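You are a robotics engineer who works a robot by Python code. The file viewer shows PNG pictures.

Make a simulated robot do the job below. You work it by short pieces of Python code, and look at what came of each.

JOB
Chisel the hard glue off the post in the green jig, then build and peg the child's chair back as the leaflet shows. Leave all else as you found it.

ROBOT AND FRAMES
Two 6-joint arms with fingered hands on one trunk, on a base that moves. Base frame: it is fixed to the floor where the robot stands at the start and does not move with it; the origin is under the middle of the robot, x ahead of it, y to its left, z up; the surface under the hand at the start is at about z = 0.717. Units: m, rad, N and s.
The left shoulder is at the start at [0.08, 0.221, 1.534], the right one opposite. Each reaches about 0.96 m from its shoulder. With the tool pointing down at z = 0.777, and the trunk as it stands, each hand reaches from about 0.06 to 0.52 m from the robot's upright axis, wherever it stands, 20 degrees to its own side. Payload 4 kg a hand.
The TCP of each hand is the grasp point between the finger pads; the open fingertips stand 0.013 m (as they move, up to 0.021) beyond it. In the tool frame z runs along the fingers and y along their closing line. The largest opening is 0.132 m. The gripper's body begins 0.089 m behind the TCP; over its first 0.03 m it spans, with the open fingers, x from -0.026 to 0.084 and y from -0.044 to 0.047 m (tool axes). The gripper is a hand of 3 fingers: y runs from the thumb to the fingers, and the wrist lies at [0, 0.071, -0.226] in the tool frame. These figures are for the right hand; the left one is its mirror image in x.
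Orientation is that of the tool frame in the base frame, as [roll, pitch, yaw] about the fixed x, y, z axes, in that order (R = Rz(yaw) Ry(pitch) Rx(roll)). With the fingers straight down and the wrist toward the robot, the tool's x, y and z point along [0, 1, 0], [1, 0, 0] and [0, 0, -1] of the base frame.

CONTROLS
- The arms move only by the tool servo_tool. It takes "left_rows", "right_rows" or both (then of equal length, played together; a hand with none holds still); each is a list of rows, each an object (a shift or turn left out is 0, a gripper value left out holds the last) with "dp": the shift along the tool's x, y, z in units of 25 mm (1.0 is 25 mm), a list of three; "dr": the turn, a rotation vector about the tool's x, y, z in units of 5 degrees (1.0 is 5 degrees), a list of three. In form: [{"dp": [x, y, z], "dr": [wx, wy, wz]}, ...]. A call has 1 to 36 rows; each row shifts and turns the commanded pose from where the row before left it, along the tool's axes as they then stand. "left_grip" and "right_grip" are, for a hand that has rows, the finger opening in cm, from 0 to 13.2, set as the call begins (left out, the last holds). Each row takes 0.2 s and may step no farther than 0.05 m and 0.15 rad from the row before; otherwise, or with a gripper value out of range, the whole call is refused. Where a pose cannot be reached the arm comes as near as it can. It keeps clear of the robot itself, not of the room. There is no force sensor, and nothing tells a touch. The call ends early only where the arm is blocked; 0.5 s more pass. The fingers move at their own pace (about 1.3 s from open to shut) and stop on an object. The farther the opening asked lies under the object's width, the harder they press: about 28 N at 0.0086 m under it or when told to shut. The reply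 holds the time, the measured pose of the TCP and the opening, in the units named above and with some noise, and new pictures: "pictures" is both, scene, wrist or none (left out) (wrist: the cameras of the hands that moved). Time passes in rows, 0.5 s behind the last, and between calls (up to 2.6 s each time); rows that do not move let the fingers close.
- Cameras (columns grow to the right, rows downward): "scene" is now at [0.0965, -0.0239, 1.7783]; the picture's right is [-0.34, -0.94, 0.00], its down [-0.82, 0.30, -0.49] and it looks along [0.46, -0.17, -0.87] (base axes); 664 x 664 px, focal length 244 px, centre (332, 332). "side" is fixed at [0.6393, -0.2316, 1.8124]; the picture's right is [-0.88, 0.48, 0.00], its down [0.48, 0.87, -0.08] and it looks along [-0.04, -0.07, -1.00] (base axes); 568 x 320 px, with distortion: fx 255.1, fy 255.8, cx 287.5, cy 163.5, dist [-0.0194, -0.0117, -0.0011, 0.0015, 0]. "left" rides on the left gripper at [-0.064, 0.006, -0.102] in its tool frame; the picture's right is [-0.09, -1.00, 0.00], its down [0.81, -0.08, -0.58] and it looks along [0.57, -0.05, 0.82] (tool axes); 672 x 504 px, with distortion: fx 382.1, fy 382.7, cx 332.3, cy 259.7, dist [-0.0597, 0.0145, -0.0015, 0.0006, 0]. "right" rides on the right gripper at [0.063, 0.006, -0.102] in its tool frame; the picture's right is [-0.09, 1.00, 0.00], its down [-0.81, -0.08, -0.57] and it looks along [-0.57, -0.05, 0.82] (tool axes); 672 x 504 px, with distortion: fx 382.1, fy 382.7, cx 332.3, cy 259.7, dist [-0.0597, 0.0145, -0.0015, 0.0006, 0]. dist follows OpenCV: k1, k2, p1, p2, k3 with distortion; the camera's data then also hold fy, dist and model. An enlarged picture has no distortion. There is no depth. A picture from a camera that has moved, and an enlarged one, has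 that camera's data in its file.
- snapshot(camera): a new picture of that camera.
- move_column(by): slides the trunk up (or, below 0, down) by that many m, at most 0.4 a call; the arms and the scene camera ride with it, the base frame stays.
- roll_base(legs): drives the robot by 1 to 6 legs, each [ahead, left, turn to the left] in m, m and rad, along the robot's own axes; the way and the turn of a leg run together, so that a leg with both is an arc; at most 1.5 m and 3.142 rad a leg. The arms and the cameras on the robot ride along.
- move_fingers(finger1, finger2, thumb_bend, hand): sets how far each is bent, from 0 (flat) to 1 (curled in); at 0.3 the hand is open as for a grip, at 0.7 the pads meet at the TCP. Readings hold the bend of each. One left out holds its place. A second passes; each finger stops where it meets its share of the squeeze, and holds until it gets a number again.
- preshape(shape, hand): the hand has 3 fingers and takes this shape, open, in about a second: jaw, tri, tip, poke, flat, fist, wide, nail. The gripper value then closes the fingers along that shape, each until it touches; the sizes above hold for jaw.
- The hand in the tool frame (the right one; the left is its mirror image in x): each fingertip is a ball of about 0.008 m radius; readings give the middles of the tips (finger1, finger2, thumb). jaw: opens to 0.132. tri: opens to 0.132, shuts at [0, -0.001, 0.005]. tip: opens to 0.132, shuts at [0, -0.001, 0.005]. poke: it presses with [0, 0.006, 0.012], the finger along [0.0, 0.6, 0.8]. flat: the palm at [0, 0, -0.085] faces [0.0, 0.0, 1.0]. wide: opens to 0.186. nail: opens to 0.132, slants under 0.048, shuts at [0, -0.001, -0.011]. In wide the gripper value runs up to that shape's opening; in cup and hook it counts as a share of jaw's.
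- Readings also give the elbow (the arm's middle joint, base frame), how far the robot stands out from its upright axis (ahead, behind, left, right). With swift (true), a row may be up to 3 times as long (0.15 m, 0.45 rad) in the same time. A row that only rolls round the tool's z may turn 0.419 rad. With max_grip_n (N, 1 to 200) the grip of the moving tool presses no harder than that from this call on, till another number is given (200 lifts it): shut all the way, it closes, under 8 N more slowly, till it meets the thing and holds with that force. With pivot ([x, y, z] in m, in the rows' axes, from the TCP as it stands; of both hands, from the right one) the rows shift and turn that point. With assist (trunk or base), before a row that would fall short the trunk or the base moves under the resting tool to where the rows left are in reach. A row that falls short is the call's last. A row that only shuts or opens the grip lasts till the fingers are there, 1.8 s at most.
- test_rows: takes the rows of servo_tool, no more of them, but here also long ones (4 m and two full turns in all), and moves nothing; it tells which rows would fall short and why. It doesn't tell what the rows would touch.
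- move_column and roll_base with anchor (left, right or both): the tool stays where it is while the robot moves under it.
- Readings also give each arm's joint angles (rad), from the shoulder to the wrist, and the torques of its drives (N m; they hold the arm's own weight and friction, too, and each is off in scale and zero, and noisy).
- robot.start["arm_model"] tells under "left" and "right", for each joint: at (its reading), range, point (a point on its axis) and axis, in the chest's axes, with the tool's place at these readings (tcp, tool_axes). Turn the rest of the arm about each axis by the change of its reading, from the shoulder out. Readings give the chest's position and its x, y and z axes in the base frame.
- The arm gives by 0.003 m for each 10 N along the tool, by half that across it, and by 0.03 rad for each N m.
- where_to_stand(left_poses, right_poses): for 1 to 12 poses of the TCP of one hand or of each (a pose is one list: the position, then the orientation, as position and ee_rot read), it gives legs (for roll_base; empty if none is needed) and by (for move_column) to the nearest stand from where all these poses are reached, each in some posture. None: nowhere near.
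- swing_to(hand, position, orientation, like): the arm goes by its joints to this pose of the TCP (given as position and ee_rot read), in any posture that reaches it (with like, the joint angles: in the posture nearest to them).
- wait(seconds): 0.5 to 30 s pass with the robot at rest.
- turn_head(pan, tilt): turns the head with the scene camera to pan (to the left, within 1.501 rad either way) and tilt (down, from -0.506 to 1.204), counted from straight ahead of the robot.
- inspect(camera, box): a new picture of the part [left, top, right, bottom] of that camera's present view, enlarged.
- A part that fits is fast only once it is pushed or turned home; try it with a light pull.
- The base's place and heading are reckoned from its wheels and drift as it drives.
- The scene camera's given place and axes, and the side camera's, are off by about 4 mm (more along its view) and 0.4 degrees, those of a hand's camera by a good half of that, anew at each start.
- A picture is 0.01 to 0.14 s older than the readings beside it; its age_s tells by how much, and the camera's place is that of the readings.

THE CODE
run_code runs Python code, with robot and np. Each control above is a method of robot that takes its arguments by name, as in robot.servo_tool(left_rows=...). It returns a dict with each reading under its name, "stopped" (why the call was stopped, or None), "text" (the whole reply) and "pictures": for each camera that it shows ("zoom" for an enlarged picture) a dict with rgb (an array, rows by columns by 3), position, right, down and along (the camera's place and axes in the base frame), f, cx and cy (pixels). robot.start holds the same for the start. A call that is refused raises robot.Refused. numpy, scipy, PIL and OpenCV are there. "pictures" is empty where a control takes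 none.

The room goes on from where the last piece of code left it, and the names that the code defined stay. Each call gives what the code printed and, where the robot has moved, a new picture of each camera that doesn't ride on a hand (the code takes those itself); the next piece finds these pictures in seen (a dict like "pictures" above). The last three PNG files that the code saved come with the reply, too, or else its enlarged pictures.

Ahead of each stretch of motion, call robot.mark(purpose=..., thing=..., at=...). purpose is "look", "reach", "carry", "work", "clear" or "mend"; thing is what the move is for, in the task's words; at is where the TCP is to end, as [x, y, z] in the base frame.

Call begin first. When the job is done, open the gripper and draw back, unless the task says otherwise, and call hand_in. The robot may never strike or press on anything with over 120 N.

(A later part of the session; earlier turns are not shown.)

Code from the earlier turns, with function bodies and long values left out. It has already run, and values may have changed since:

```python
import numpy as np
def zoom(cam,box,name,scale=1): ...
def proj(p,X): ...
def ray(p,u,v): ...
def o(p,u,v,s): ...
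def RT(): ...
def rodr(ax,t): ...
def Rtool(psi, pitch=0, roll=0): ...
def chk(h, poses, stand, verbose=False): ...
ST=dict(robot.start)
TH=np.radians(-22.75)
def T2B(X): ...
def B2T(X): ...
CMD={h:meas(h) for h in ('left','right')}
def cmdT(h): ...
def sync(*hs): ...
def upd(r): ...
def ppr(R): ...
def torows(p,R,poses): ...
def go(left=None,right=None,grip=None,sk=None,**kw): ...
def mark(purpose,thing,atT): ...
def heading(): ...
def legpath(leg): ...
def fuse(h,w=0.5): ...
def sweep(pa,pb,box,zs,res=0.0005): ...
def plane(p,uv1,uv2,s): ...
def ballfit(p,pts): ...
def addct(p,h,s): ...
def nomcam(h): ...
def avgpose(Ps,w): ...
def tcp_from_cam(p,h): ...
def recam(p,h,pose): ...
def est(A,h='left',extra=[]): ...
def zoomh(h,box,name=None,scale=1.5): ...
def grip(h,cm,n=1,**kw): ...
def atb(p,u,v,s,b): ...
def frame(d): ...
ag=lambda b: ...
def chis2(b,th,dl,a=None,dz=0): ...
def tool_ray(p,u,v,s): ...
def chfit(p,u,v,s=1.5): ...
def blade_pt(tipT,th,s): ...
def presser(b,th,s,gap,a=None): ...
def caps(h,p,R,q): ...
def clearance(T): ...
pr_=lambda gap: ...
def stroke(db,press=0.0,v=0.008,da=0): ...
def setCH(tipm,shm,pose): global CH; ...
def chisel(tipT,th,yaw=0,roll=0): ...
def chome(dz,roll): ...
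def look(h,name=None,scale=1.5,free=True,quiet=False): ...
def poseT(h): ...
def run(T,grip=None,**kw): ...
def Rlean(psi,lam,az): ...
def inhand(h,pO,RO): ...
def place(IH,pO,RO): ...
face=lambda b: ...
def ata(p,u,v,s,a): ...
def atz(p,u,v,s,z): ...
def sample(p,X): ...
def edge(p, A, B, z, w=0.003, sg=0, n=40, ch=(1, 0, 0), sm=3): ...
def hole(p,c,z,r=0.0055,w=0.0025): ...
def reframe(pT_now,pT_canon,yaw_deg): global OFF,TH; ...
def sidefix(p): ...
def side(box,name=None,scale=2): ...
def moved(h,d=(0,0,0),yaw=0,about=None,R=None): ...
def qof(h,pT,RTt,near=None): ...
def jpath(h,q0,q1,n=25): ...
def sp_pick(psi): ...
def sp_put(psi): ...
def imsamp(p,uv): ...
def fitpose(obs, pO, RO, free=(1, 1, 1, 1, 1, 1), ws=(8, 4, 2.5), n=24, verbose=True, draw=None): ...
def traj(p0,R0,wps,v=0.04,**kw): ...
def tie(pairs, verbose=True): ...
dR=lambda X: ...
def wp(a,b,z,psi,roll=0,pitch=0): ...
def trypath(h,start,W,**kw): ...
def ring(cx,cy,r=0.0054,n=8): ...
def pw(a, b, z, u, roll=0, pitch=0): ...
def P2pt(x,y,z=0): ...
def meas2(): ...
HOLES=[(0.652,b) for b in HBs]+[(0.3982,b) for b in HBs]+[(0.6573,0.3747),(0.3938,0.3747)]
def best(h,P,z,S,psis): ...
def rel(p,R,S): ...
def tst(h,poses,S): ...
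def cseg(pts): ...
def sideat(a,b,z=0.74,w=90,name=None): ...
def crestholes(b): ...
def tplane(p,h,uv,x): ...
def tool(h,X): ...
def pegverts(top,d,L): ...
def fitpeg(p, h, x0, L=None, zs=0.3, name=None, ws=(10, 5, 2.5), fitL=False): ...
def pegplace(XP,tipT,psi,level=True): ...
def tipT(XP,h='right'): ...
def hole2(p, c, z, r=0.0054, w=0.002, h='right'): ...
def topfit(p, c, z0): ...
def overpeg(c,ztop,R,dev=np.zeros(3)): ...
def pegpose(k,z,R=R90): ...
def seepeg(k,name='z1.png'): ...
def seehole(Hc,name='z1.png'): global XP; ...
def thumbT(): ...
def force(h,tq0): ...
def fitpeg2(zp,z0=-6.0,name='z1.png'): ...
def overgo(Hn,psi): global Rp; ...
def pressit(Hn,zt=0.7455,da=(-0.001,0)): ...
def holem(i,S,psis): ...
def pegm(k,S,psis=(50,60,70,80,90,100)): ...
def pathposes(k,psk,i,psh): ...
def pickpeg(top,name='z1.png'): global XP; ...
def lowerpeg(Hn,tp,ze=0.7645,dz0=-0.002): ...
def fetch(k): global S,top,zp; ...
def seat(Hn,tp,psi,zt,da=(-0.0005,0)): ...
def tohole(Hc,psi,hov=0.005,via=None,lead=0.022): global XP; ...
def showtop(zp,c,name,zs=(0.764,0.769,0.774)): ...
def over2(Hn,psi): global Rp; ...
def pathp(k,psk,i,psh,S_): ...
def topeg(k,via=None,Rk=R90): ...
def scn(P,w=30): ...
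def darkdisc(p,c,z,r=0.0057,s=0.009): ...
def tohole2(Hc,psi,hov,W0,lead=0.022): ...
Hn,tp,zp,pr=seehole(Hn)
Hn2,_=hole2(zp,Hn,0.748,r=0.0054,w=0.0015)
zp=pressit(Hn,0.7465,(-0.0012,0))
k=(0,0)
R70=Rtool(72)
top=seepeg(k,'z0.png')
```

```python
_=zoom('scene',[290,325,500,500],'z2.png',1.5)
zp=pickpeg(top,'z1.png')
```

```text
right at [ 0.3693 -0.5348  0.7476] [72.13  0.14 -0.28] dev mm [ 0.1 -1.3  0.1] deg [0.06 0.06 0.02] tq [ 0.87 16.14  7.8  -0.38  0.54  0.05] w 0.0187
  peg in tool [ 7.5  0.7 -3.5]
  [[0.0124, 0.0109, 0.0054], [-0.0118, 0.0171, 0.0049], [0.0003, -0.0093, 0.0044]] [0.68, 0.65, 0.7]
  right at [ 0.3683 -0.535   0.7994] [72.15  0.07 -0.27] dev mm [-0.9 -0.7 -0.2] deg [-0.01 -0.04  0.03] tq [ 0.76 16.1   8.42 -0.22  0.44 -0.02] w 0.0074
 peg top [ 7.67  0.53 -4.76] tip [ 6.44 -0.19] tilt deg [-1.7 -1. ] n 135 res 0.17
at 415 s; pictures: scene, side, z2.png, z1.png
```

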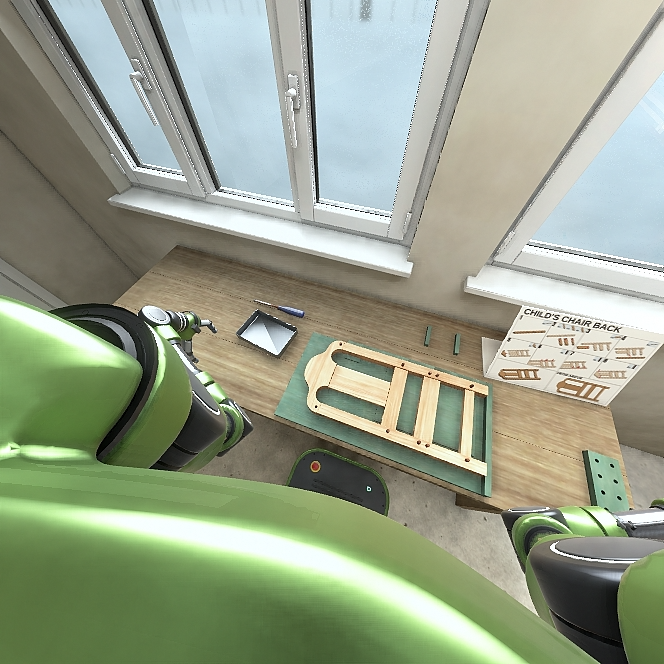

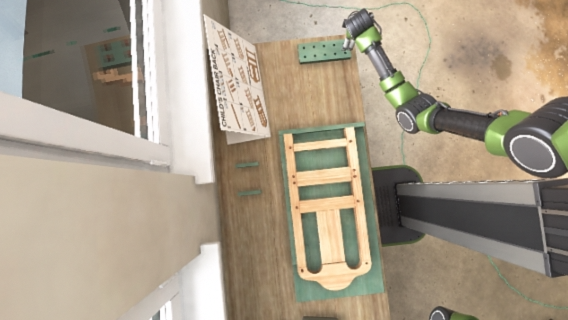

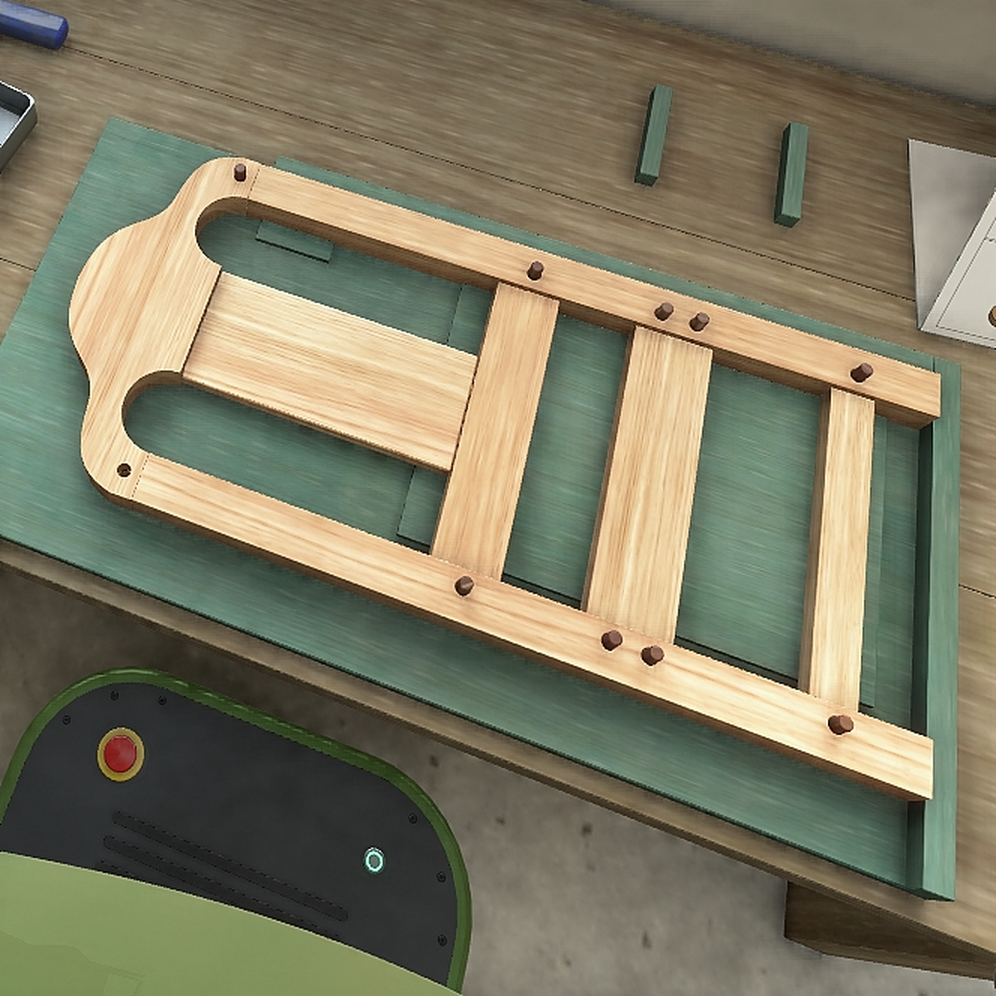

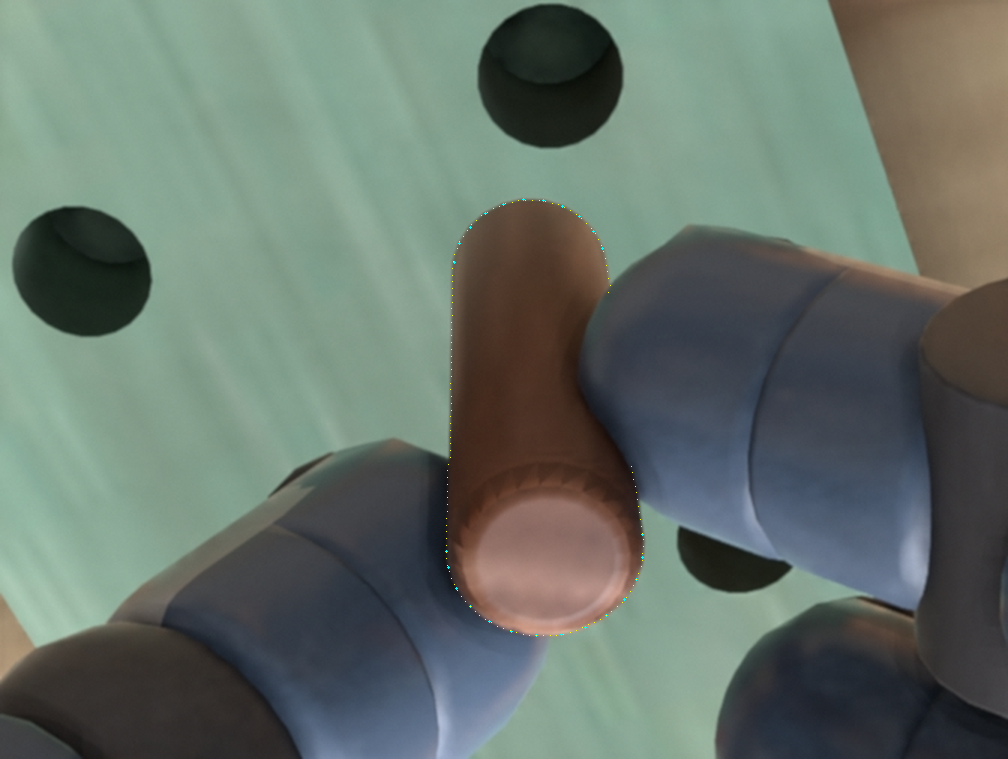

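```python
DH=np.array([-0.0002,-0.0025]); cP,cR=cmdT('right')
W0=[(np.array([cP[0]+0.02,cP[1]+0.055,0.825]),cR),(np.array([0.47,-0.17,0.825]),Rtool(110)),(np.array([0.47,0.12,0.825]),Rtool(160))]
Hn,tp,zp,pr=tohole2(HOLES[9],197,0.006,W0,lead=0.035)
```

```text
margin 0.6536321830466658
  right at [0.3939 0.3773 0.7863] [-163.21    1.93   -1.09] dev mm [ 2.1 -2.3 -3.7] deg [-0.24  0.03 -0.22] tq [ 0.22 10.07  8.54 -0.44  0.37  0.05] w 0.0056
 peg top [ 7.08  0.94 -4.76] tip [6.14 0.02] tilt deg [-1.3 -1.3] n 85 res 0.87
 hole [0.3925 0.3713] 5.35 tip [0.395  0.3704 0.7509] err mm [ 2.5 -0.9] axis [ 0.4 -0.5]
at 421 s; pictures: scene, side, r.png, z1.png
```

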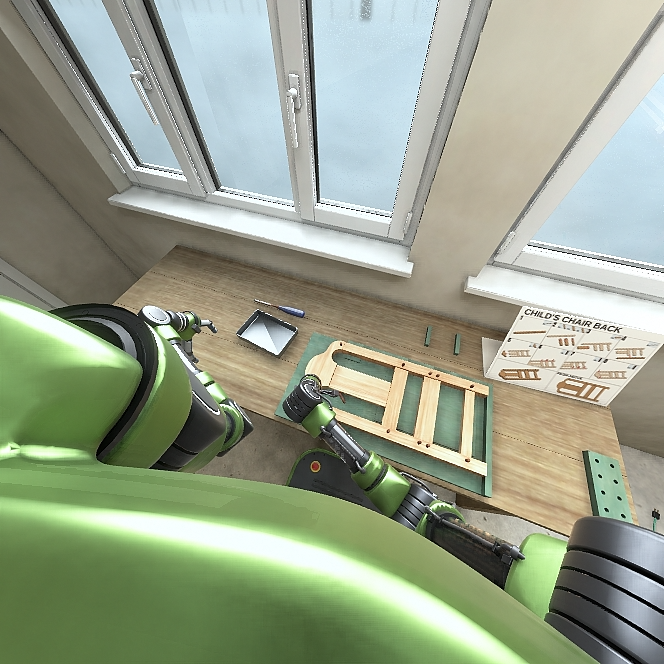

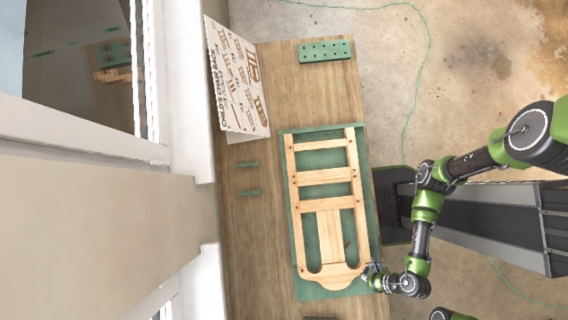

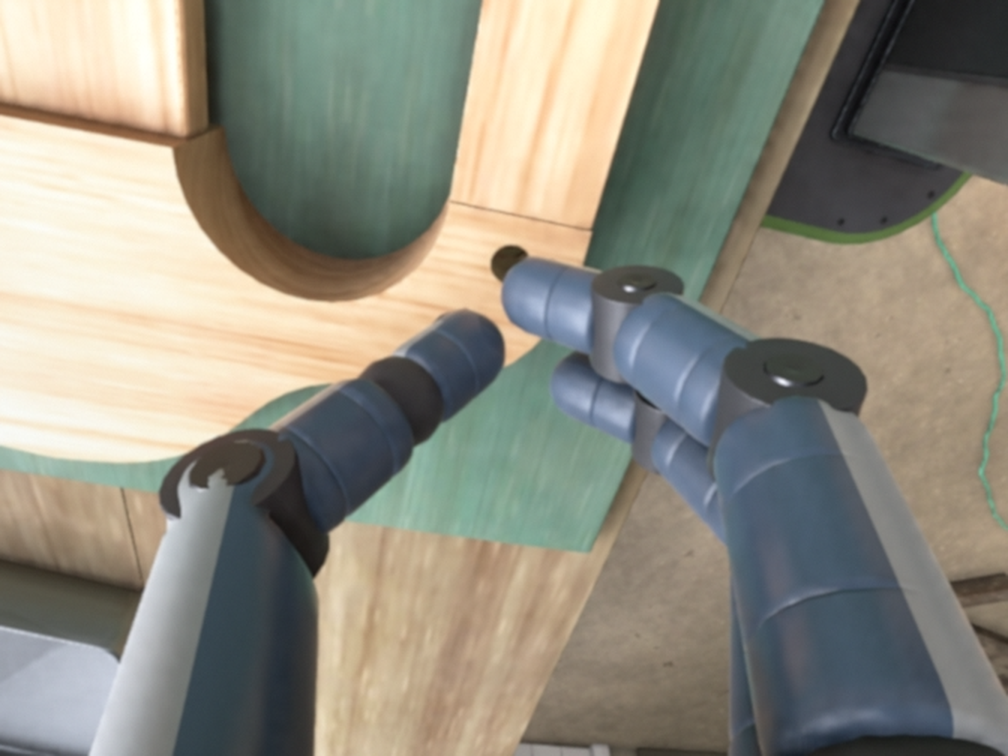

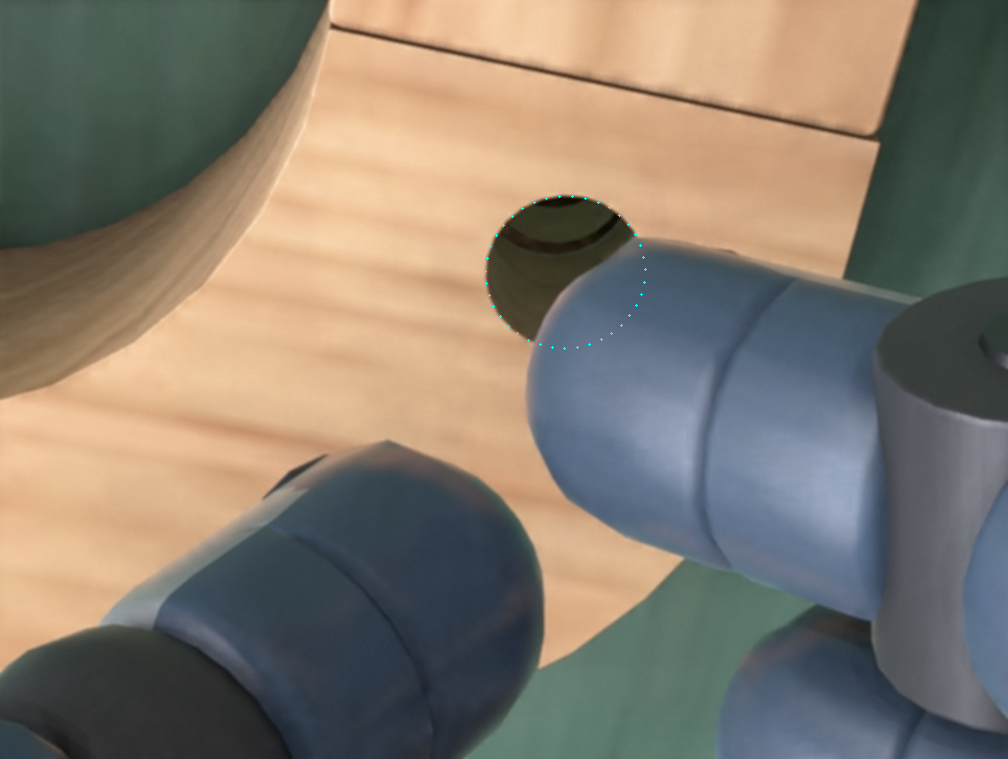

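```python
zs_=zoom('scene',[315,370,385,440],'z0.png',1.5); zd=zoom('side',[310,220,381,260],'z1.png',1.7)
print(ST['right_fingertips'],ST['right_bend'])
```

```text
[[0.0113, 0.0086, 0.0046], [-0.0118, 0.0171, 0.0049], [0.0009, -0.0089, 0.0042]] [0.7, 0.65, 0.7]
at 421 s; pictures: z0.png, z1.png
```

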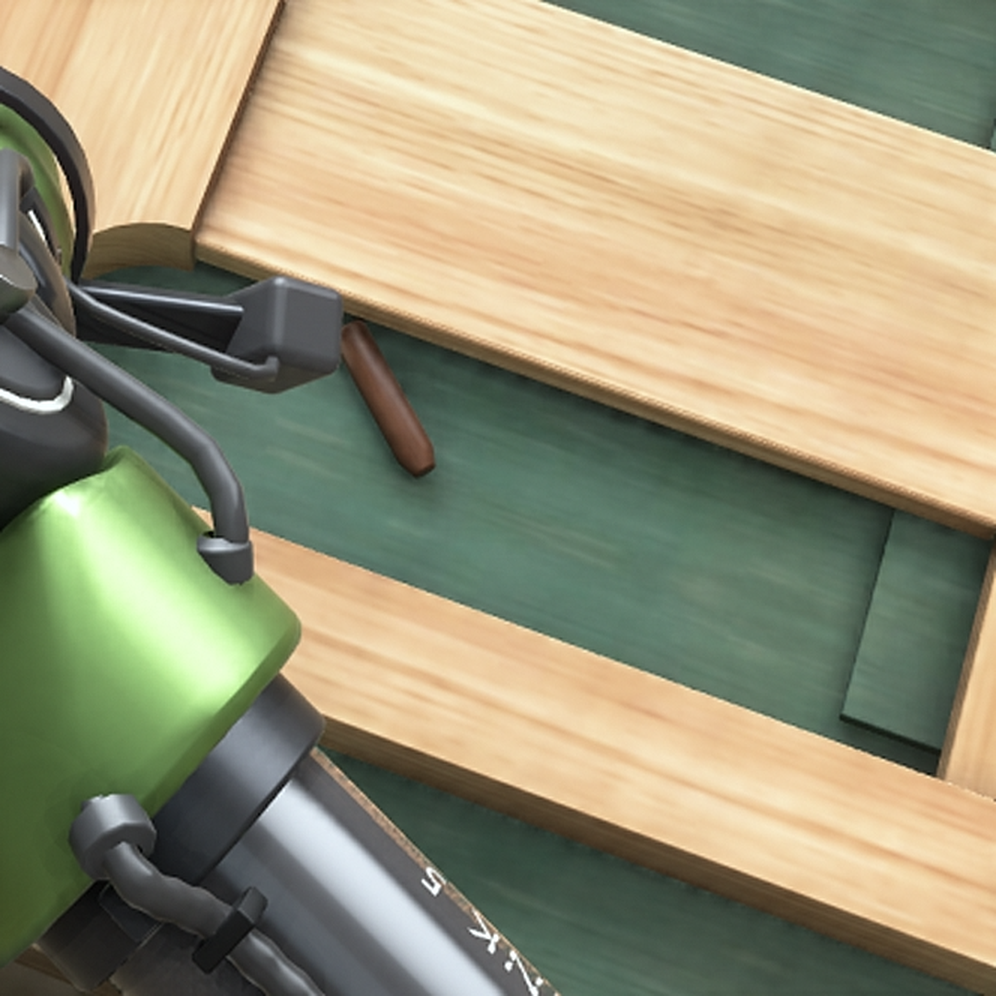

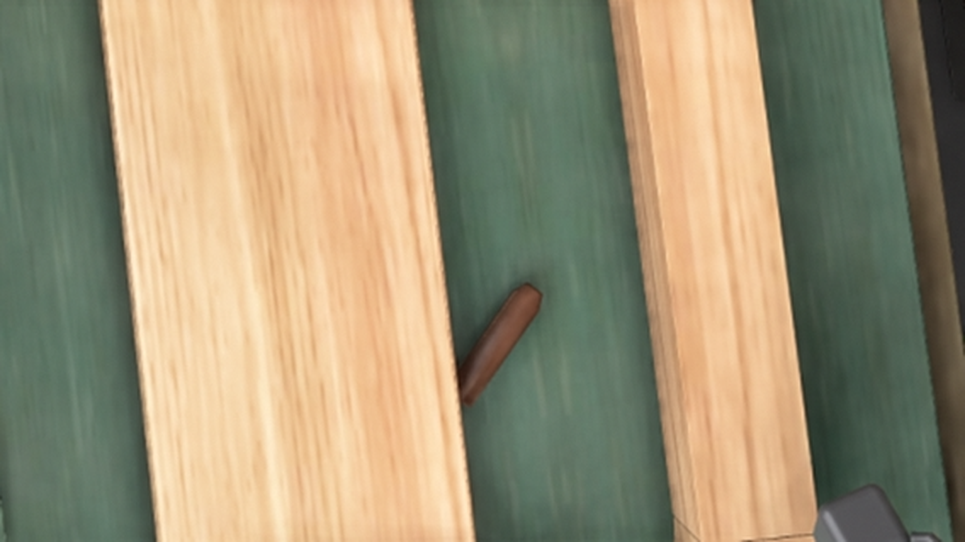

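```python
BIAS=np.array([0.0012,-0.0028,0])   # scene minus hand-camera frame, from the crest holes
print('scene: head',atz(zs_,353,328,1.5,0.7235)-BIAS,'tip',atz(zs_,425,471,1.5,0.7235)-BIAS)
print('scene: post inner top edge',atz(zs_,330,562,1.5,0.748)-BIAS,atz(zs_,900,765,1.5,0.748)-BIAS)
for z in (0.738,0.742,0.746): print('scene: splat top edge',z,atz(zs_,400,302,1.5,z)-BIAS,atz(zs_,900,486,1.5,z)-BIAS)
sd=sidefix(zd)
print('side: head',atz(sd,461,396,1.7,0.7235),'tip',atz(sd,535,288,1.7,0.7235))
print('side: post inner top edge',atz(sd,670,300,1.7,0.748),'bottom',atz(sd,644,300,1.7,0.718))
for z in (0.738,0.742,0.746): print('side: splat edge',z,atz(sd,448,300,1.7,z),atz(sd,137,300,1.7,z))
pr=look('right','r.png',quiet=True); pT,RTt=poseT('right')
def toolx(p,u,v,s,x):
    d=RTt.T@(RT().T@ray(*o(p,u,v,s))); c=RTt.T@(B2T(p['position'])-pT); return np.round((c+d*(x-c[0])/d[0])*1e3,1)
print('thumb tip',toolx(pr,468,345,1.5,0),'dip',toolx(pr,402,400,1.5,0),'pip cap',toolx(pr,222,465,1.5,0.011))
print('f1 tip',toolx(pr,538,292,1.5,0.012),'dip cap',toolx(pr,637,285,1.5,0.021),'pip cap',toolx(pr,793,372,1.5,0.023))
```

```text
scene: head [0.4753 0.3137 0.7235] tip [0.4464 0.2845 0.7235]
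scene: post inner top edge [0.4104 0.2981 0.748 ] [0.4114 0.1566 0.748 ]
scene: splat top edge 0.738 [0.481  0.3034 0.738 ] [0.4787 0.1717 0.738 ]
scene: splat top edge 0.742 [0.4797 0.3031 0.742 ] [0.4773 0.172  0.742 ]
scene: splat top edge 0.746 [0.4783 0.3028 0.746 ] [0.476  0.1724 0.746 ]
side: head [0.4736 0.3176 0.7235] tip [0.4466 0.2874 0.7235]
side: post inner top edge [0.4114 0.2894 0.748 ] bottom [0.4119 0.2959 0.718 ]
side: splat edge 0.738 [0.4767 0.2847 0.738 ] [0.5719 0.2747 0.738 ]
side: splat edge 0.742 [0.4775 0.2838 0.742 ] [0.5723 0.2738 0.742 ]
side: splat edge 0.746 [0.4782 0.2828 0.746 ] [0.5727 0.2729 0.746 ]
thumb tip [ 0.  -8.4  7.6] dip [  0.  -20.5 -11.4] pip cap [ 11.  -41.4 -40. ]
f1 tip [12.   7.7  6.1] dip cap [ 21.   23.7 -13.1] pip cap [ 23.   36.3 -44.4]
at 421 s; pictures: r.png
```

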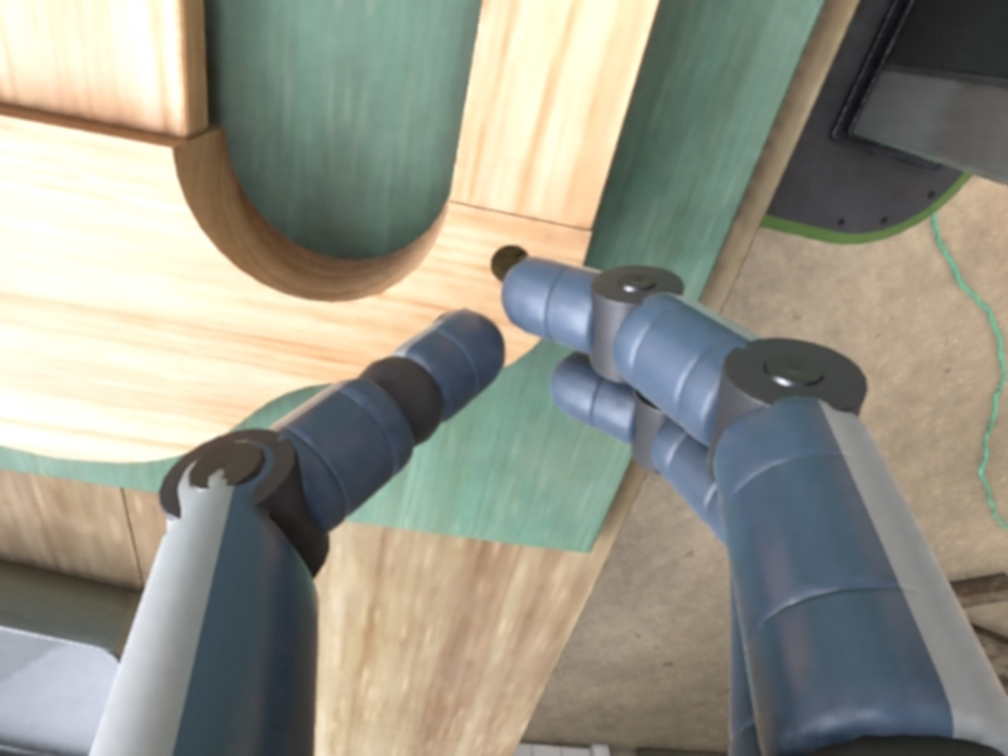

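```python
S=(*B2T(ST['chest position'])[:2],np.degrees(heading()-TH),ST['chest position'][2]); print(np.round(S,3))
PK=np.array([0.4548,0.2945,0.7255])
for h,psis,px in (('right',(104,112,120),0.006),('left',(270,277,284),0.006)):
    for db in ((0,0.08,0.16,0.24) if h=='right' else (0,-0.08,-0.16,-0.24)):
        for zc in (1.354,1.42,1.48):
            o_=[]
            for ps_ in psis:
                R=Rtool(ps_); p=PK-R@[px,0,0.005]; m=chk(h,[(p,R),(p+[0,0,0.05],R)],(S[0],S[1]+db,0,zc)); o_.append(round(float(m[0]),2))
            print(h,db,zc,o_,None if m[1][0] is None else np.round(m[1][0],2))
print([(j['range']) for j in robot.start['arm_model']['right']['joints']] if 'joints' in robot.start['arm_model']['right'] else robot.start['arm_model']['right'].keys())
```

```text
[ 0.091  0.215 -0.251  1.353]
right 0 1.354 [-0.1, -0.03, 0.04] [-0.96  0.18  1.4  -0.65 -1.85 -1.23]
right 0 1.42 [0.07, 0.13, 0.2] [-0.96  0.22  1.15 -0.62 -1.68 -1.11]
right 0 1.48 [0.24, 0.29, 0.35] [-0.96  0.31  0.82 -0.62 -1.49 -0.97]
right 0.08 1.354 [-0.06, 0.01, 0.09] [-0.84  0.    1.61 -0.68 -1.8  -1.35]
right 0.08 1.42 [0.09, 0.16, 0.24] [-0.84  0.03  1.38 -0.66 -1.65 -1.23]
right 0.08 1.48 [0.25, 0.31, 0.38] [-0.84  0.1   1.11 -0.66 -1.49 -1.11]
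right 0.16 1.354 [0.03, 0.11, 0.19] [-0.67 -0.14  1.76 -0.69 -1.7  -1.49]
right 0.16 1.42 [0.18, 0.26, 0.34] [-0.67 -0.11  1.54 -0.69 -1.55 -1.36]
right 0.16 1.48 [0.32, 0.4, 0.48] [-0.67 -0.06  1.29 -0.7  -1.41 -1.24]
right 0.24 1.354 [0.17, 0.25, 0.34] [-0.45 -0.26  1.86 -0.69 -1.55 -1.65]
right 0.24 1.42 [0.31, 0.4, 0.49] [-0.45 -0.23  1.64 -0.71 -1.41 -1.53]
right 0.24 1.48 [0.45, 0.53, 0.62] [-0.45 -0.17  1.4  -0.73 -1.27 -1.4 ]
left 0 1.354 [-0.12, -0.18, -0.24] [-0.62 -0.04  1.66 -0.51 -2.12 -0.87]
left 0 1.42 [0.04, -0.02, -0.07] [-0.62 -0.01  1.43 -0.47 -1.95 -0.76]
left 0 1.48 [0.19, 0.13, 0.09] [-0.62  0.05  1.17 -0.44 -1.77 -0.67]
left -0.08 1.354 [0.01, -0.06, -0.13] [-0.42 -0.15  1.76 -0.6  -2.02 -1.06]
left -0.08 1.42 [0.16, 0.09, 0.03] [-0.42 -0.12  1.54 -0.56 -1.85 -0.95]
left -0.08 1.48 [0.3, 0.24, 0.18] [-0.42 -0.06  1.3  -0.54 -1.69 -0.85]
left -0.16 1.354 [0.18, 0.1, 0.03] [-0.17 -0.21  1.82 -0.66 -1.87 -1.27]
left -0.16 1.42 [0.32, 0.25, 0.18] [-0.17 -0.18  1.6  -0.64 -1.72 -1.15]
left -0.16 1.48 [0.46, 0.39, 0.32] [-0.17 -0.12  1.36 -0.63 -1.57 -1.04]
left -0.24 1.354 [0.36, 0.28, 0.2] [ 0.09 -0.22  1.83 -0.7  -1.7  -1.48]
left -0.24 1.42 [0.51, 0.42, 0.34] [ 0.09 -0.19  1.61 -0.69 -1.55 -1.36]
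left -0.24 1.48 [0.64, 0.56, 0.48] [ 0.09 -0.13  1.37 -0.7  -1.41 -1.24]
dict_keys(['at', 'range', 'point', 'axis', 'slides', 'tcp', 'tool_axes'])
at 421 s; pictures: none, as the robot has not moved
```

```python
def tst2(PL,PR,S):
    a={h+'_rows':torows(*CMD[h],[rel(p,R,S) for p,R in P]) for h,P in (('left',PL),('right',PR))}
    tx=robot.test_rows(**a)['text']; return 'ok' if tx.startswith('every row') else tx[:330].replace('\n',' ')
def uvec(az,el): az,el=np.radians([az,el]); return np.array([np.cos(el)*np.cos(az),np.cos(el)*np.sin(az),np.sin(el)])
HG={'left':np.array([0.852,-0.524,0]),'right':np.array([-0.852,0.524,0])}   # head direction in the giver's tool frame
PG=np.array([0.006,0.0005,0.0065])
def giver(h,P,az,el):
    R=Rtool(az-121.6 if h=='left' else az+58.4); u0=R@HG[h]; ax=np.cross(u0,[0,0,1]); R=rodr(ax/np.linalg.norm(ax),np.radians(el))@R
    return np.array(P)-R@PG,R
def taker(h,P,az,el,psi,along=0.020):
    u=uvec(az,el); R=Rtool(psi); ax=np.cross([0,0,1],u); R=rodr(ax/np.linalg.norm(ax),np.radians(90-el))@R
    gx=0.0065 if h=='right' else -0.0065
    return np.array(P)+u*along-R@[gx,0,0.005],R
HO=np.array([0.47,0.27,0.81])
for zc in (1.48,1.42):
  S_=(S[0],S[1],0,zc)
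  for az,el in ((280,45),(300,45),(320,45),(300,55)):
    g=giver('left',HO,az,el); mg=chk('left',[g],S_)
    row=[]
    for ps_ in (90,120,150,180,210):
        t=taker('right',HO,az,el,ps_); m=chk('right',[t],S_); row.append((ps_,round(float(m[0]),2),None if m[1][0] is None else round(float(m[1][0][5]),1)))
    print(zc,az,el,'giver',round(float(mg[0]),2),None if mg[1][0] is None else np.round(mg[1][0],2),row)
```

```text
1.48 280 45 giver 0.6 [ 0.07 -0.33  1.5   1.52 -0.8   1.99] [(90, 0.44, -1.2), (120, 0.77, -1.6), (150, 0.67, -2.0), (180, 0.14, -2.9), (210, 0.52, 2.4)]
1.48 300 45 giver 0.08 [-0.17 -0.46  1.58  2.04 -0.28  1.69] [(90, 0.25, -1.3), (120, 0.53, -1.7), (150, 0.84, -2.1), (180, 0.23, -2.8), (210, 0.28, 2.7)]
1.48 320 45 giver 0.33 [-0.63 -0.49  1.6  -1.76 -0.53 -0.49] [(90, 0.16, -1.3), (120, 0.37, -1.7), (150, 0.63, -2.1), (180, 0.32, -2.7), (210, 0.06, 2.9)]
1.48 300 55 giver 0.34 [-0.06 -0.43  1.44  2.31 -0.54  1.47] [(90, 0.2, -1.2), (120, 0.48, -1.6), (150, 0.81, -2.0), (180, 0.4, -2.6), (210, 0.13, 2.9)]
1.42 280 45 giver 0.62 [ 0.07 -0.4   1.74  1.36 -0.82  2.22] [(90, 0.27, -1.2), (120, 0.59, -1.6), (150, 0.75, -2.0), (180, 0.29, -2.7), (210, 0.36, 2.6)]
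1.42 300 45 giver 0.05 [-0.17 -0.54  1.82  1.45 -0.25  2.3 ] [(90, 0.07, -1.3), (120, 0.35, -1.7), (150, 0.67, -2.1), (180, 0.34, -2.7), (210, 0.1, 2.9)]
1.42 320 45 giver 0.32 [-0.63 -0.57  1.83 -1.48 -0.52 -0.81] [(90, -0.06, -1.3), (120, 0.18, -1.7), (150, 0.44, -2.1), (180, 0.39, -2.6), (210, -0.08, 3.1)]
1.42 300 55 giver 0.24 [-0.06 -0.52  1.7   2.06 -0.44  1.76] [(90, 0.02, -1.2), (120, 0.31, -1.6), (150, 0.63, -2.0), (180, 0.46, -2.5), (210, -0.02, 3.0)]
at 421 s; pictures: none, as the robot has not moved
```

```python
def fing(x,ytip,sg):
    # capsules of one digit in the tool frame (m); ytip = |y| of the tip's middle
    e=ytip-0.008
    P=[np.array([x,sg*ytip,0.005]),np.array([x,sg*(0.0225+0.75*e),-0.013+0.0*e]),np.array([x,sg*(0.040+0.42*e),-0.042]),np.array([x,sg*0.033,-0.09])]
    return [(P[0],P[1],0.0085),(P[1],P[2],0.0095),(P[2],P[3],0.012)]
def handcaps(h,p,R,y1,y2,yt):
    sx=1 if h=='right' else -1
    C=fing(0.012*sx,y1,1)+fing(-0.012*sx,y2,1)+fing(0,yt,-1)+[(np.array([0,-0.02,-0.115]),np.array([0,0.02,-0.115]),0.036),(np.array([0.04*sx,0,-0.14]),np.array([0.068*sx,0.006,-0.105]),0.018)]
    return [(p+R@a,p+R@b,r) for a,b,r in C]
def capdist(A,B):
    u=np.linspace(0,1,12)[:,None]; best_=(9,)
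    for i,(a0,a1,ra) in enumerate(A):
        for j,(b0,b1_,rb) in enumerate(B):
            d=np.linalg.norm((a0+(a1-a0)*u)[:,None]-(b0+(b1_-b0)*u)[None],axis=2).min()-ra-rb
            if d<best_[0]: best_=(round(float(d),4),i,j)
    return best_
S_=(S[0],S[1],0,1.47); R277=Rtool(277); pk=(PK-R277@PG,R277)
RET=(np.array([0.50,0.05,0.90]),Rtool(150))
for az,el in ((320,45),(330,45),(320,35)):
    g=giver('left',HO,az,el)
    for ps_ in (120,135,150,165,180):
        t=taker('right',HO,az,el,ps_); u=uvec(az,el)
        cl=capdist(handcaps('left',*g,0.035,0.0105,0.009),handcaps('right',*t,0.017,0.017,0.018))
        PL=[(np.array([0.46,0.50,0.90]),Rtool(230)),(pk[0]+[0,0,0.07],R277),pk,(pk[0]+[0,0,0.05],R277),g,g,g]
        PR=[(np.array([0.47,0.12,0.92]),Rtool(165)),RET,RET,RET,RET,(t[0]+u*0.05,t[1]),t]
        print(az,el,ps_,cl,round(float(chk('right',[t],S_)[0]),2),tst2(PL,PR,S_))
```

```text
320 45 120 (-0.002, 7, 3) 0.34 left hand would fall short: row 1, 2, 3, 4, 5, 6, 7 (row 1: joint 6 at its end (1 is at the shoulder); short by 0.133 m and 0.349 rad; the last pose is in reach with the trunk moved by 0.05 m; with assist the robot looks for a place from which the rows are in reach) left fingertips at the last pose, as now bent (base frame): [[0
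320 45 135 (-0.0042, 7, 3) 0.46 left hand would fall short: row 1, 2, 3, 4, 5, 6, 7 (row 1: joint 6 at its end (1 is at the shoulder); short by 0.133 m and 0.349 rad; the last pose is in reach with the trunk moved by 0.05 m; with assist the robot looks for a place from which the rows are in reach) left fingertips at the last pose, as now bent (base frame): [[0
320 45 150 (-0.003, 7, 3) 0.59 left hand would fall short: row 1, 2, 3, 4, 5, 6, 7 (row 1: joint 6 at its end (1 is at the shoulder); short by 0.133 m and 0.349 rad; the last pose is in reach with the trunk moved by 0.05 m; with assist the robot looks for a place from which the rows are in reach) left fingertips at the last pose, as now bent (base frame): [[0
320 45 165 (0.0011, 7, 3) 0.61 left hand would fall short: row 1, 2, 3, 4, 5, 6, 7 (row 1: joint 6 at its end (1 is at the shoulder); short by 0.133 m and 0.349 rad; the last pose is in reach with the trunk moved by 0.05 m; with assist the robot looks for a place from which the rows are in reach) left fingertips at the last pose, as now bent (base frame): [[0
320 45 180 (0.0049, 3, 0) 0.33 left hand would fall short: row 1, 2, 3, 4, 5, 6, 7 (row 1: joint 6 at its end (1 is at the shoulder); short by 0.133 m and 0.349 rad; the last pose is in reach with the trunk moved by 0.05 m; with assist the robot looks for a place from which the rows are in reach) left fingertips at the last pose, as now bent (base frame): [[0
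330 45 120 (0.0009, 6, 3) 0.29 left hand would fall short: row 1, 2, 3, 4, 5, 6, 7 (row 1: joint 6 at its end (1 is at the shoulder); short by 0.133 m and 0.349 rad; another posture of the arm reaches the last pose; with assist the robot looks for a place from which the rows are in reach) left fingertips at the last pose, as now bent (base frame): [[0.477, 0.
330 45 135 (-0.003, 7, 3) 0.4 left hand would fall short: row 1, 2, 3, 4, 5, 6, 7 (row 1: joint 6 at its end (1 is at the shoulder); short by 0.133 m and 0.349 rad; another posture of the arm reaches the last pose; with assist the robot looks for a place from which the rows are in reach) left fingertips at the last pose, as now bent (base frame): [[0.477, 0.
330 45 150 (-0.0042, 7, 3) 0.52 left hand would fall short: row 1, 2, 3, 4, 5, 6, 7 (row 1: joint 6 at its end (1 is at the shoulder); short by 0.133 m and 0.349 rad; another posture of the arm reaches the last pose; with assist the robot looks for a place from which the rows are in reach) left fingertips at the last pose, as now bent (base frame): [[0.477, 0.
330 45 165 (-0.0018, 7, 3) 0.62 left hand would fall short: row 1, 2, 3, 4, 5, 6, 7 (row 1: joint 6 at its end (1 is at the shoulder); short by 0.133 m and 0.349 rad; another posture of the arm reaches the last pose; with assist the robot looks for a place from which the rows are in reach) left fingertips at the last pose, as now bent (base frame): [[0.477, 0.
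330 45 180 (0.0028, 7, 3) 0.36 left hand would fall short: row 1, 2, 3, 4, 5, 6, 7 (row 1: joint 6 at its end (1 is at the shoulder); short by 0.133 m and 0.349 rad; another posture of the arm reaches the last pose; with assist the robot looks for a place from which the rows are in reach) left fingertips at the last pose, as now bent (base frame): [[0.477, 0.
320 35 120 (-0.002, 7, 3) 0.37 left hand would fall short: row 1, 2, 3, 4, 5, 6, 7 (row 1: joint 6 at its end (1 is at the shoulder); short by 0.133 m and 0.349 rad; the last pose is in reach with the trunk moved by 0.1 m; with assist the robot looks for a place from which the rows are in reach) left fingertips at the last pose, as now bent (base frame): [[0.
320 35 135 (-0.0042, 7, 3) 0.48 left hand would fall short: row 1, 2, 3, 4, 5, 6, 7 (row 1: joint 6 at its end (1 is at the shoulder); short by 0.133 m and 0.349 rad; the last pose is in reach with the trunk moved by 0.1 m; with assist the robot looks for a place from which the rows are in reach) left fingertips at the last pose, as now bent (base frame): [[0.
320 35 150 (-0.003, 7, 3) 0.6 left hand would fall short: row 1, 2, 3, 4, 5, 6, 7 (row 1: joint 6 at its end (1 is at the shoulder); short by 0.133 m and 0.349 rad; the last pose is in reach with the trunk moved by 0.1 m; with assist the robot looks for a place from which the rows are in reach) left fingertips at the last pose, as now bent (base frame): [[0.
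320 35 165 (0.0011, 7, 3) 0.51 left hand would fall short: row 1, 2, 3, 4, 5, 6, 7 (row 1: joint 6 at its end (1 is at the shoulder); short by 0.133 m and 0.349 rad; the last pose is in reach with the trunk moved by 0.1 m; with assist the robot looks for a place from which the rows are in reach) left fingertips at the last pose, as now bent (base frame): [[0.
320 35 180 (0.0049, 3, 0) 0.23 left hand would fall short: row 1, 2, 3, 4, 5, 6, 7 (row 1: joint 6 at its end (1 is at the shoulder); short by 0.133 m and 0.349 rad; the last pose is in reach with the trunk moved by 0.1 m; with assist the robot looks for a place from which the rows are in reach) left fingertips at the last pose, as now bent (base frame): [[0.
at 421 s; pictures: scene, side
```

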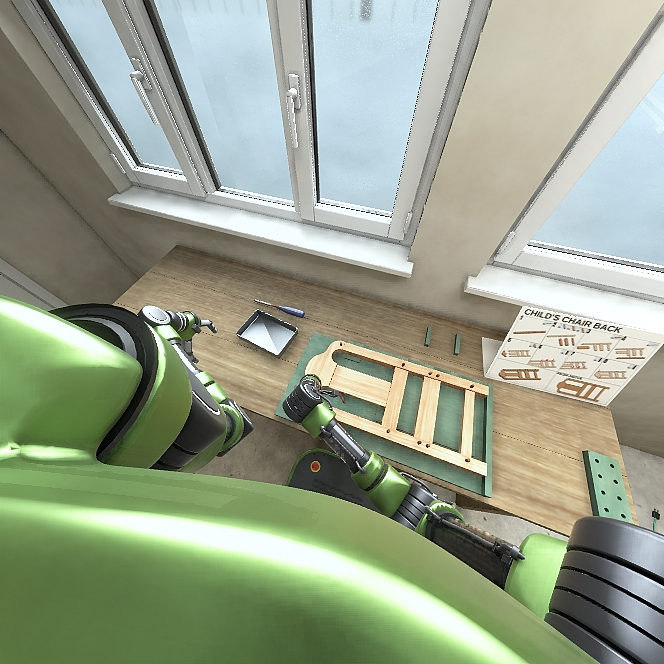

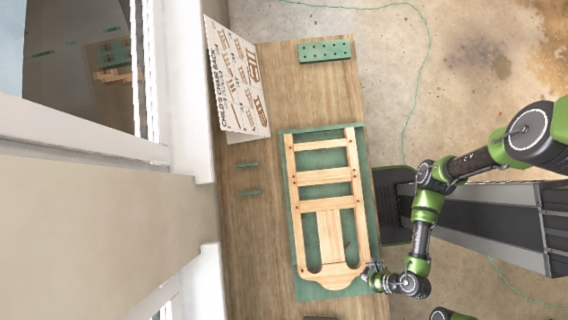

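```python
S_=(S[0],S[1],0,1.47); R104=Rtool(104); pk=(PK-R104@PG,R104); HO=np.array([0.47,0.29,0.81])
for az,el in ((46,45),(65,45),(80,45),(95,45),(110,45)):
    g=giver('right',HO,az,el); mg=chk('right',[g],S_); print(az,el,'giver',round(float(mg[0]),2),np.round(mg[1][0],2))
    for ps_ in (60,90,120,150,180,210):
        t=taker('left',HO,az,el,ps_); u=uvec(az,el); m=chk('left',[t],S_)
        cl=[capdist(handcaps('right',*g,0.0105,y2,0.009),handcaps('left',*t,0.017,0.017,0.018)) for y2 in (0.05,0.074,0.10)]
        print('     ',ps_,round(float(m[0]),2),None if m[1][0] is None else np.round(m[1][0],1),cl)
```

```text
46 45 giver 0.78 [-0.96 -0.21  1.62 -0.67 -1.23 -0.45]
      60 -0.11 [ 0.1  0.3  0.8  1.1 -2.1  1.1] [(0.0068, 0, 6), (0.0068, 0, 6), (0.0068, 0, 6)]
      90 0.15 [ 0.1  0.2  1.   1.2 -1.9  1.7] [(-0.0077, 3, 4), (0.0028, 3, 4), (0.0034, 0, 3)]
      120 0.44 [ 0.1  0.1  1.3  1.1 -1.6  2.1] [(-0.0164, 3, 4), (-0.0072, 3, 4), (-0.0037, 1, 3)]
      150 0.32 [ 0.  -0.   1.4  0.9 -1.4  2.7] [(-0.0161, 3, 1), (-0.0044, 3, 2), (-0.0008, 1, 3)]
      180 -0.0 [-0.  -0.   1.5  0.5 -1.3 -3. ] [(-0.0102, 4, 1), (-0.0006, 0, 0), (-0.0006, 0, 0)]
      210 0.55 [-0.1  0.   1.5  0.2 -1.4 -2.4] [(0.0008, 0, 0), (0.0008, 0, 0), (0.0008, 0, 0)]
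65 45 giver 0.74 [-0.8  -0.25  1.65 -0.54 -0.94 -0.9 ]
      60 -0.1 [ 0.2  0.2  1.   1.2 -2.1  1. ] [(0.002, 1, 6), (0.002, 1, 6), (0.002, 1, 6)]
      90 0.16 [ 0.2  0.1  1.2  1.3 -1.8  1.5] [(0.0027, 3, 3), (0.0075, 0, 3), (0.0075, 0, 3)]
      120 0.47 [ 0.2 -0.1  1.3  1.3 -1.5  1.9] [(-0.0131, 3, 4), (-0.0039, 3, 4), (0.0008, 0, 3)]
      150 0.53 [ 0.1 -0.1  1.5  1.1 -1.2  2.5] [(-0.0158, 3, 4), (-0.0062, 4, 4), (-0.0042, 1, 3)]
      180 -0.13 [ 0.1 -0.2  1.6  0.7 -1.1  3.1] [(-0.015, 3, 1), (-0.0034, 4, 2), (0.0012, 0, 0)]
      210 0.5 [-0.  -0.1  1.6  0.3 -1.2 -2.5] [(-0.0058, 4, 1), (-0.0008, 0, 0), (-0.0008, 0, 0)]
80 45 giver 0.58 [-0.66 -0.23  1.64 -0.29 -0.78 -1.38]
      60 -0.06 [ 0.2  0.1  1.1  1.2 -2.1  0.8] [(-0.0005, 1, 6), (-0.0005, 1, 6), (-0.0005, 1, 6)]
      90 0.19 [ 0.2 -0.   1.2  1.4 -1.8  1.3] [(0.0058, 0, 6), (0.0058, 0, 6), (0.0058, 0, 6)]
      120 0.51 [ 0.2 -0.1  1.4  1.4 -1.5  1.7] [(-0.0055, 3, 4), (0.0044, 0, 3), (0.0044, 0, 3)]
      150 0.74 [ 0.2 -0.2  1.5  1.2 -1.2  2.3] [(-0.0161, 3, 4), (-0.0073, 3, 4), (-0.0031, 1, 3)]
      180 0.04 [ 0.1 -0.3  1.7  0.9 -0.9  3. ] [(-0.0156, 3, 1), (-0.0045, 3, 2), (-0.0019, 1, 3)]
      210 0.45 [ 0.  -0.3  1.7  0.4 -1.  -2.6] [(-0.011, 4, 1), (-0.0014, 4, 2), (-0.0004, 0, 0)]
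95 45 giver 0.54 [-0.55 -0.18  1.6   0.04 -0.74 -1.91]
      60 0.01 [ 0.2 -0.1  1.3  1.2 -2.   0.7] [(-0.0069, 4, 7), (-0.0013, 0, 6), (-0.0013, 0, 6)]
      90 0.24 [ 0.3 -0.1  1.3  1.4 -1.8  1.1] [(0.002, 1, 6), (0.002, 1, 6), (0.002, 1, 6)]
      120 0.56 [ 0.3 -0.2  1.5  1.5 -1.4  1.5] [(0.0027, 3, 3), (0.0075, 0, 3), (0.0075, 0, 3)]
      150 0.82 [ 0.2 -0.3  1.6  1.4 -1.1  2. ] [(-0.0131, 3, 4), (-0.0039, 3, 4), (0.0008, 0, 3)]
      180 0.27 [ 0.1 -0.4  1.7  1.1 -0.8  2.7] [(-0.0158, 3, 4), (-0.0062, 4, 4), (-0.0042, 1, 3)]
      210 0.42 [-0.  -0.4  1.8  0.4 -0.8 -2.6] [(-0.015, 3, 1), (-0.0034, 4, 2), (0.0012, 0, 0)]
110 45 giver 0.61 [-0.47 -0.11  1.52  0.33 -0.81 -2.39]
      60 0.12 [ 0.3 -0.2  1.4  1.2 -1.9  0.5] [(-0.0119, 4, 7), (-0.002, 4, 8), (-0.0004, 0, 6)]
      90 0.33 [ 0.3 -0.2  1.4  1.4 -1.7  0.9] [(-0.0005, 1, 6), (-0.0005, 1, 6), (-0.0005, 1, 6)]
      120 0.64 [ 0.3 -0.3  1.5  1.6 -1.4  1.3] [(0.0058, 0, 6), (0.0058, 0, 6), (0.0058, 0, 6)]
      150 0.73 [ 0.2 -0.4  1.6  1.6 -1.   1.7] [(-0.0055, 3, 4), (0.0044, 0, 3), (0.0044, 0, 3)]
      180 0.33 [ 0.1 -0.5  1.7  1.3 -0.5  2.4] [(-0.0161, 3, 4), (-0.0073, 3, 4), (-0.0031, 1, 3)]
      210 0.26 [-0.1 -0.5  1.8  0.4 -0.5 -2.5] [(-0.0156, 3, 1), (-0.0045, 3, 2), (-0.0019, 1, 3)]
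at 421 s; pictures: none, as the robot has not moved
```

```python
def tst2(PL,PR,S):
    a={h+'_rows':torows(*CMD[h],[rel(p,R,S) for p,R in P]) for h,P in (('left',PL),('right',PR))}
    tx=robot.test_rows(**a)['text']; return 'ok' if tx.startswith('every row') else tx.split('\n')[0][:300]+' | '+tx.split('\n')[1][:200]
dzc=S_[3]-S[3]
L0=(cmdT('left')[0]+[0,0,dzc],cmdT('left')[1]); print(L0[0],ppr(L0[1]))
for az,el,ps_ in ((80,45,100),(95,45,115),(95,35,115),(95,55,115)):
    g=giver('right',HO,az,el); t=taker('left',HO,az,el,ps_); u=uvec(az,el)
    pre=(t[0]+u*0.09,t[1]); hl=(np.array([0.3925,0.378,0.79]),Rtool(ps_))
    PL=[L0,L0,L0,pre,pre,(t[0]+u*0.04,t[1]),(t[0]+u*0.02,t[1]),t]
    PR=[(pk[0]+[0,0,0.10],Rtool(130)),pk,(pk[0]+[0,0,0.05],R104),g,g,g,g,g]
    print(az,el,ps_,tst2(PL,PR,S_))
    print('   after',tst2([L0,pre,pre,(hl[0]+[0,0,0.03],hl[1]),(hl[0]-[0,0,0.03],hl[1])],[(pk[0]+[0,0,0.10],Rtool(130)),g,(g[0]+[0.03,-0.14,0.1],g[1]),(g[0]+[0.03,-0.14,0.1],g[1]),(g[0]+[0.03,-0.14,0.1],g[1])],S_),chk('left',[hl,(hl[0]-[0,0,0.03],hl[1])],S_)[0])
```

```text
[0.4402 0.8203 0.9612] [179.5511   0.1146  -0.2058]
80 45 100 ok
   after ok 0.6466780410158341
95 45 115 ok
   after left hand would fall short: row 4, 5 (row 4: the arm would meet the robot's body; short by 0.045 m and 0.367 rad; the last pose is in reach with the trunk moved by 0.15 m; with assist the robot looks for a place from which the rows are in reach) | left fingertips at the last pose, as now bent (base frame): [[0.518, 0.249, 0.639], [0.494, 0.25, 0.638], [0.507, 0.124, 0.64]] 0.6866677513981401
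95 35 115 ok
   after left hand would fall short: row 4, 5 (row 4: the arm would meet the robot's body; short by 0.032 m and 0.367 rad; the last pose is in reach with the trunk moved by 0.15 m; with assist the robot looks for a place from which the rows are in reach) | left fingertips at the last pose, as now bent (base frame): [[0.518, 0.249, 0.639], [0.494, 0.25, 0.638], [0.507, 0.124, 0.64]] 0.6866677513981401
95 55 115 ok
   after ok 0.6866677513981401
at 421 s; pictures: scene, side
```

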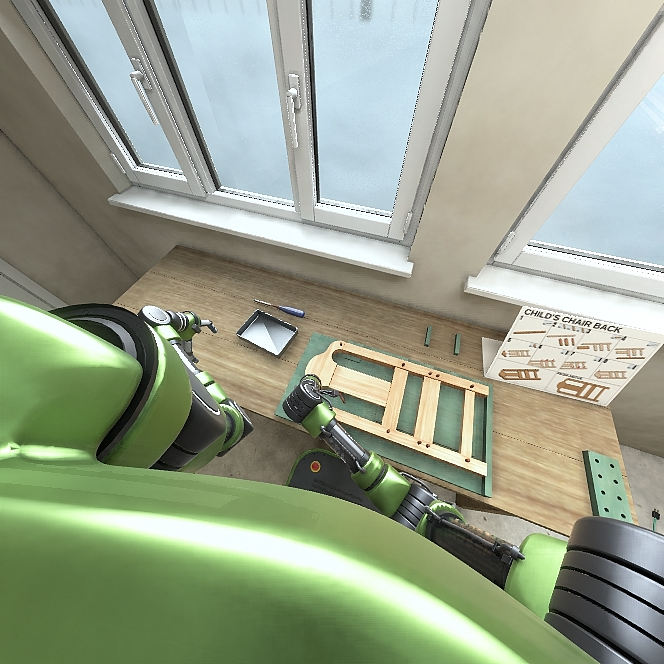

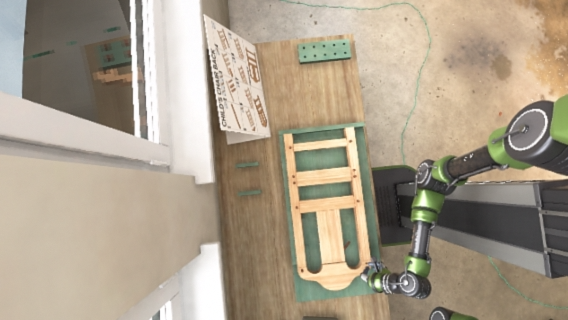

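```python
mark('mend','peg',pk[0])
r=upd(robot.move_column(by=0.115)); sync(); print(r['stopped'],ST['chest position'])
upd(robot.move_fingers(finger1=0.64,finger2=0.38,thumb_bend=0.66,hand='right'))
g0=giver('right',PK,46,3); hv=(g0[0]+[0,0,0.038],g0[1])
go(right=[(np.array([0.45,0.31,0.84]),Rtool(118)),hv],v=0.04,blend=0.03)
pr=look('right','r.png'); print(ST['right_fingertips'],ST['right_bend'])
u_,v_=proj(pr,T2B([0.461,0.301,0.723])); zp=zoomh('right',[u_-75,v_-56,u_+75,v_+56],'z1.png')
```

```text
None [0.1682, 0.1642, 1.4695]
  right at [0.4617 0.2949 0.7715] [104.4   -2.47  -1.37] dev mm [ 1.2 -0.3  1.3] deg [-0.22  0.03  0.03] tq [ 0.12 12.91  7.12 -0.26 -0.12  0.07] w 0.0198
[[0.0118, 0.0176, 0.0044], [-0.012, 0.0597, 0.0053], [-0.0009, -0.0151, 0.0046]] [0.64, 0.38, 0.66]
at 428 s; pictures: scene, side, r.png, z1.png
```

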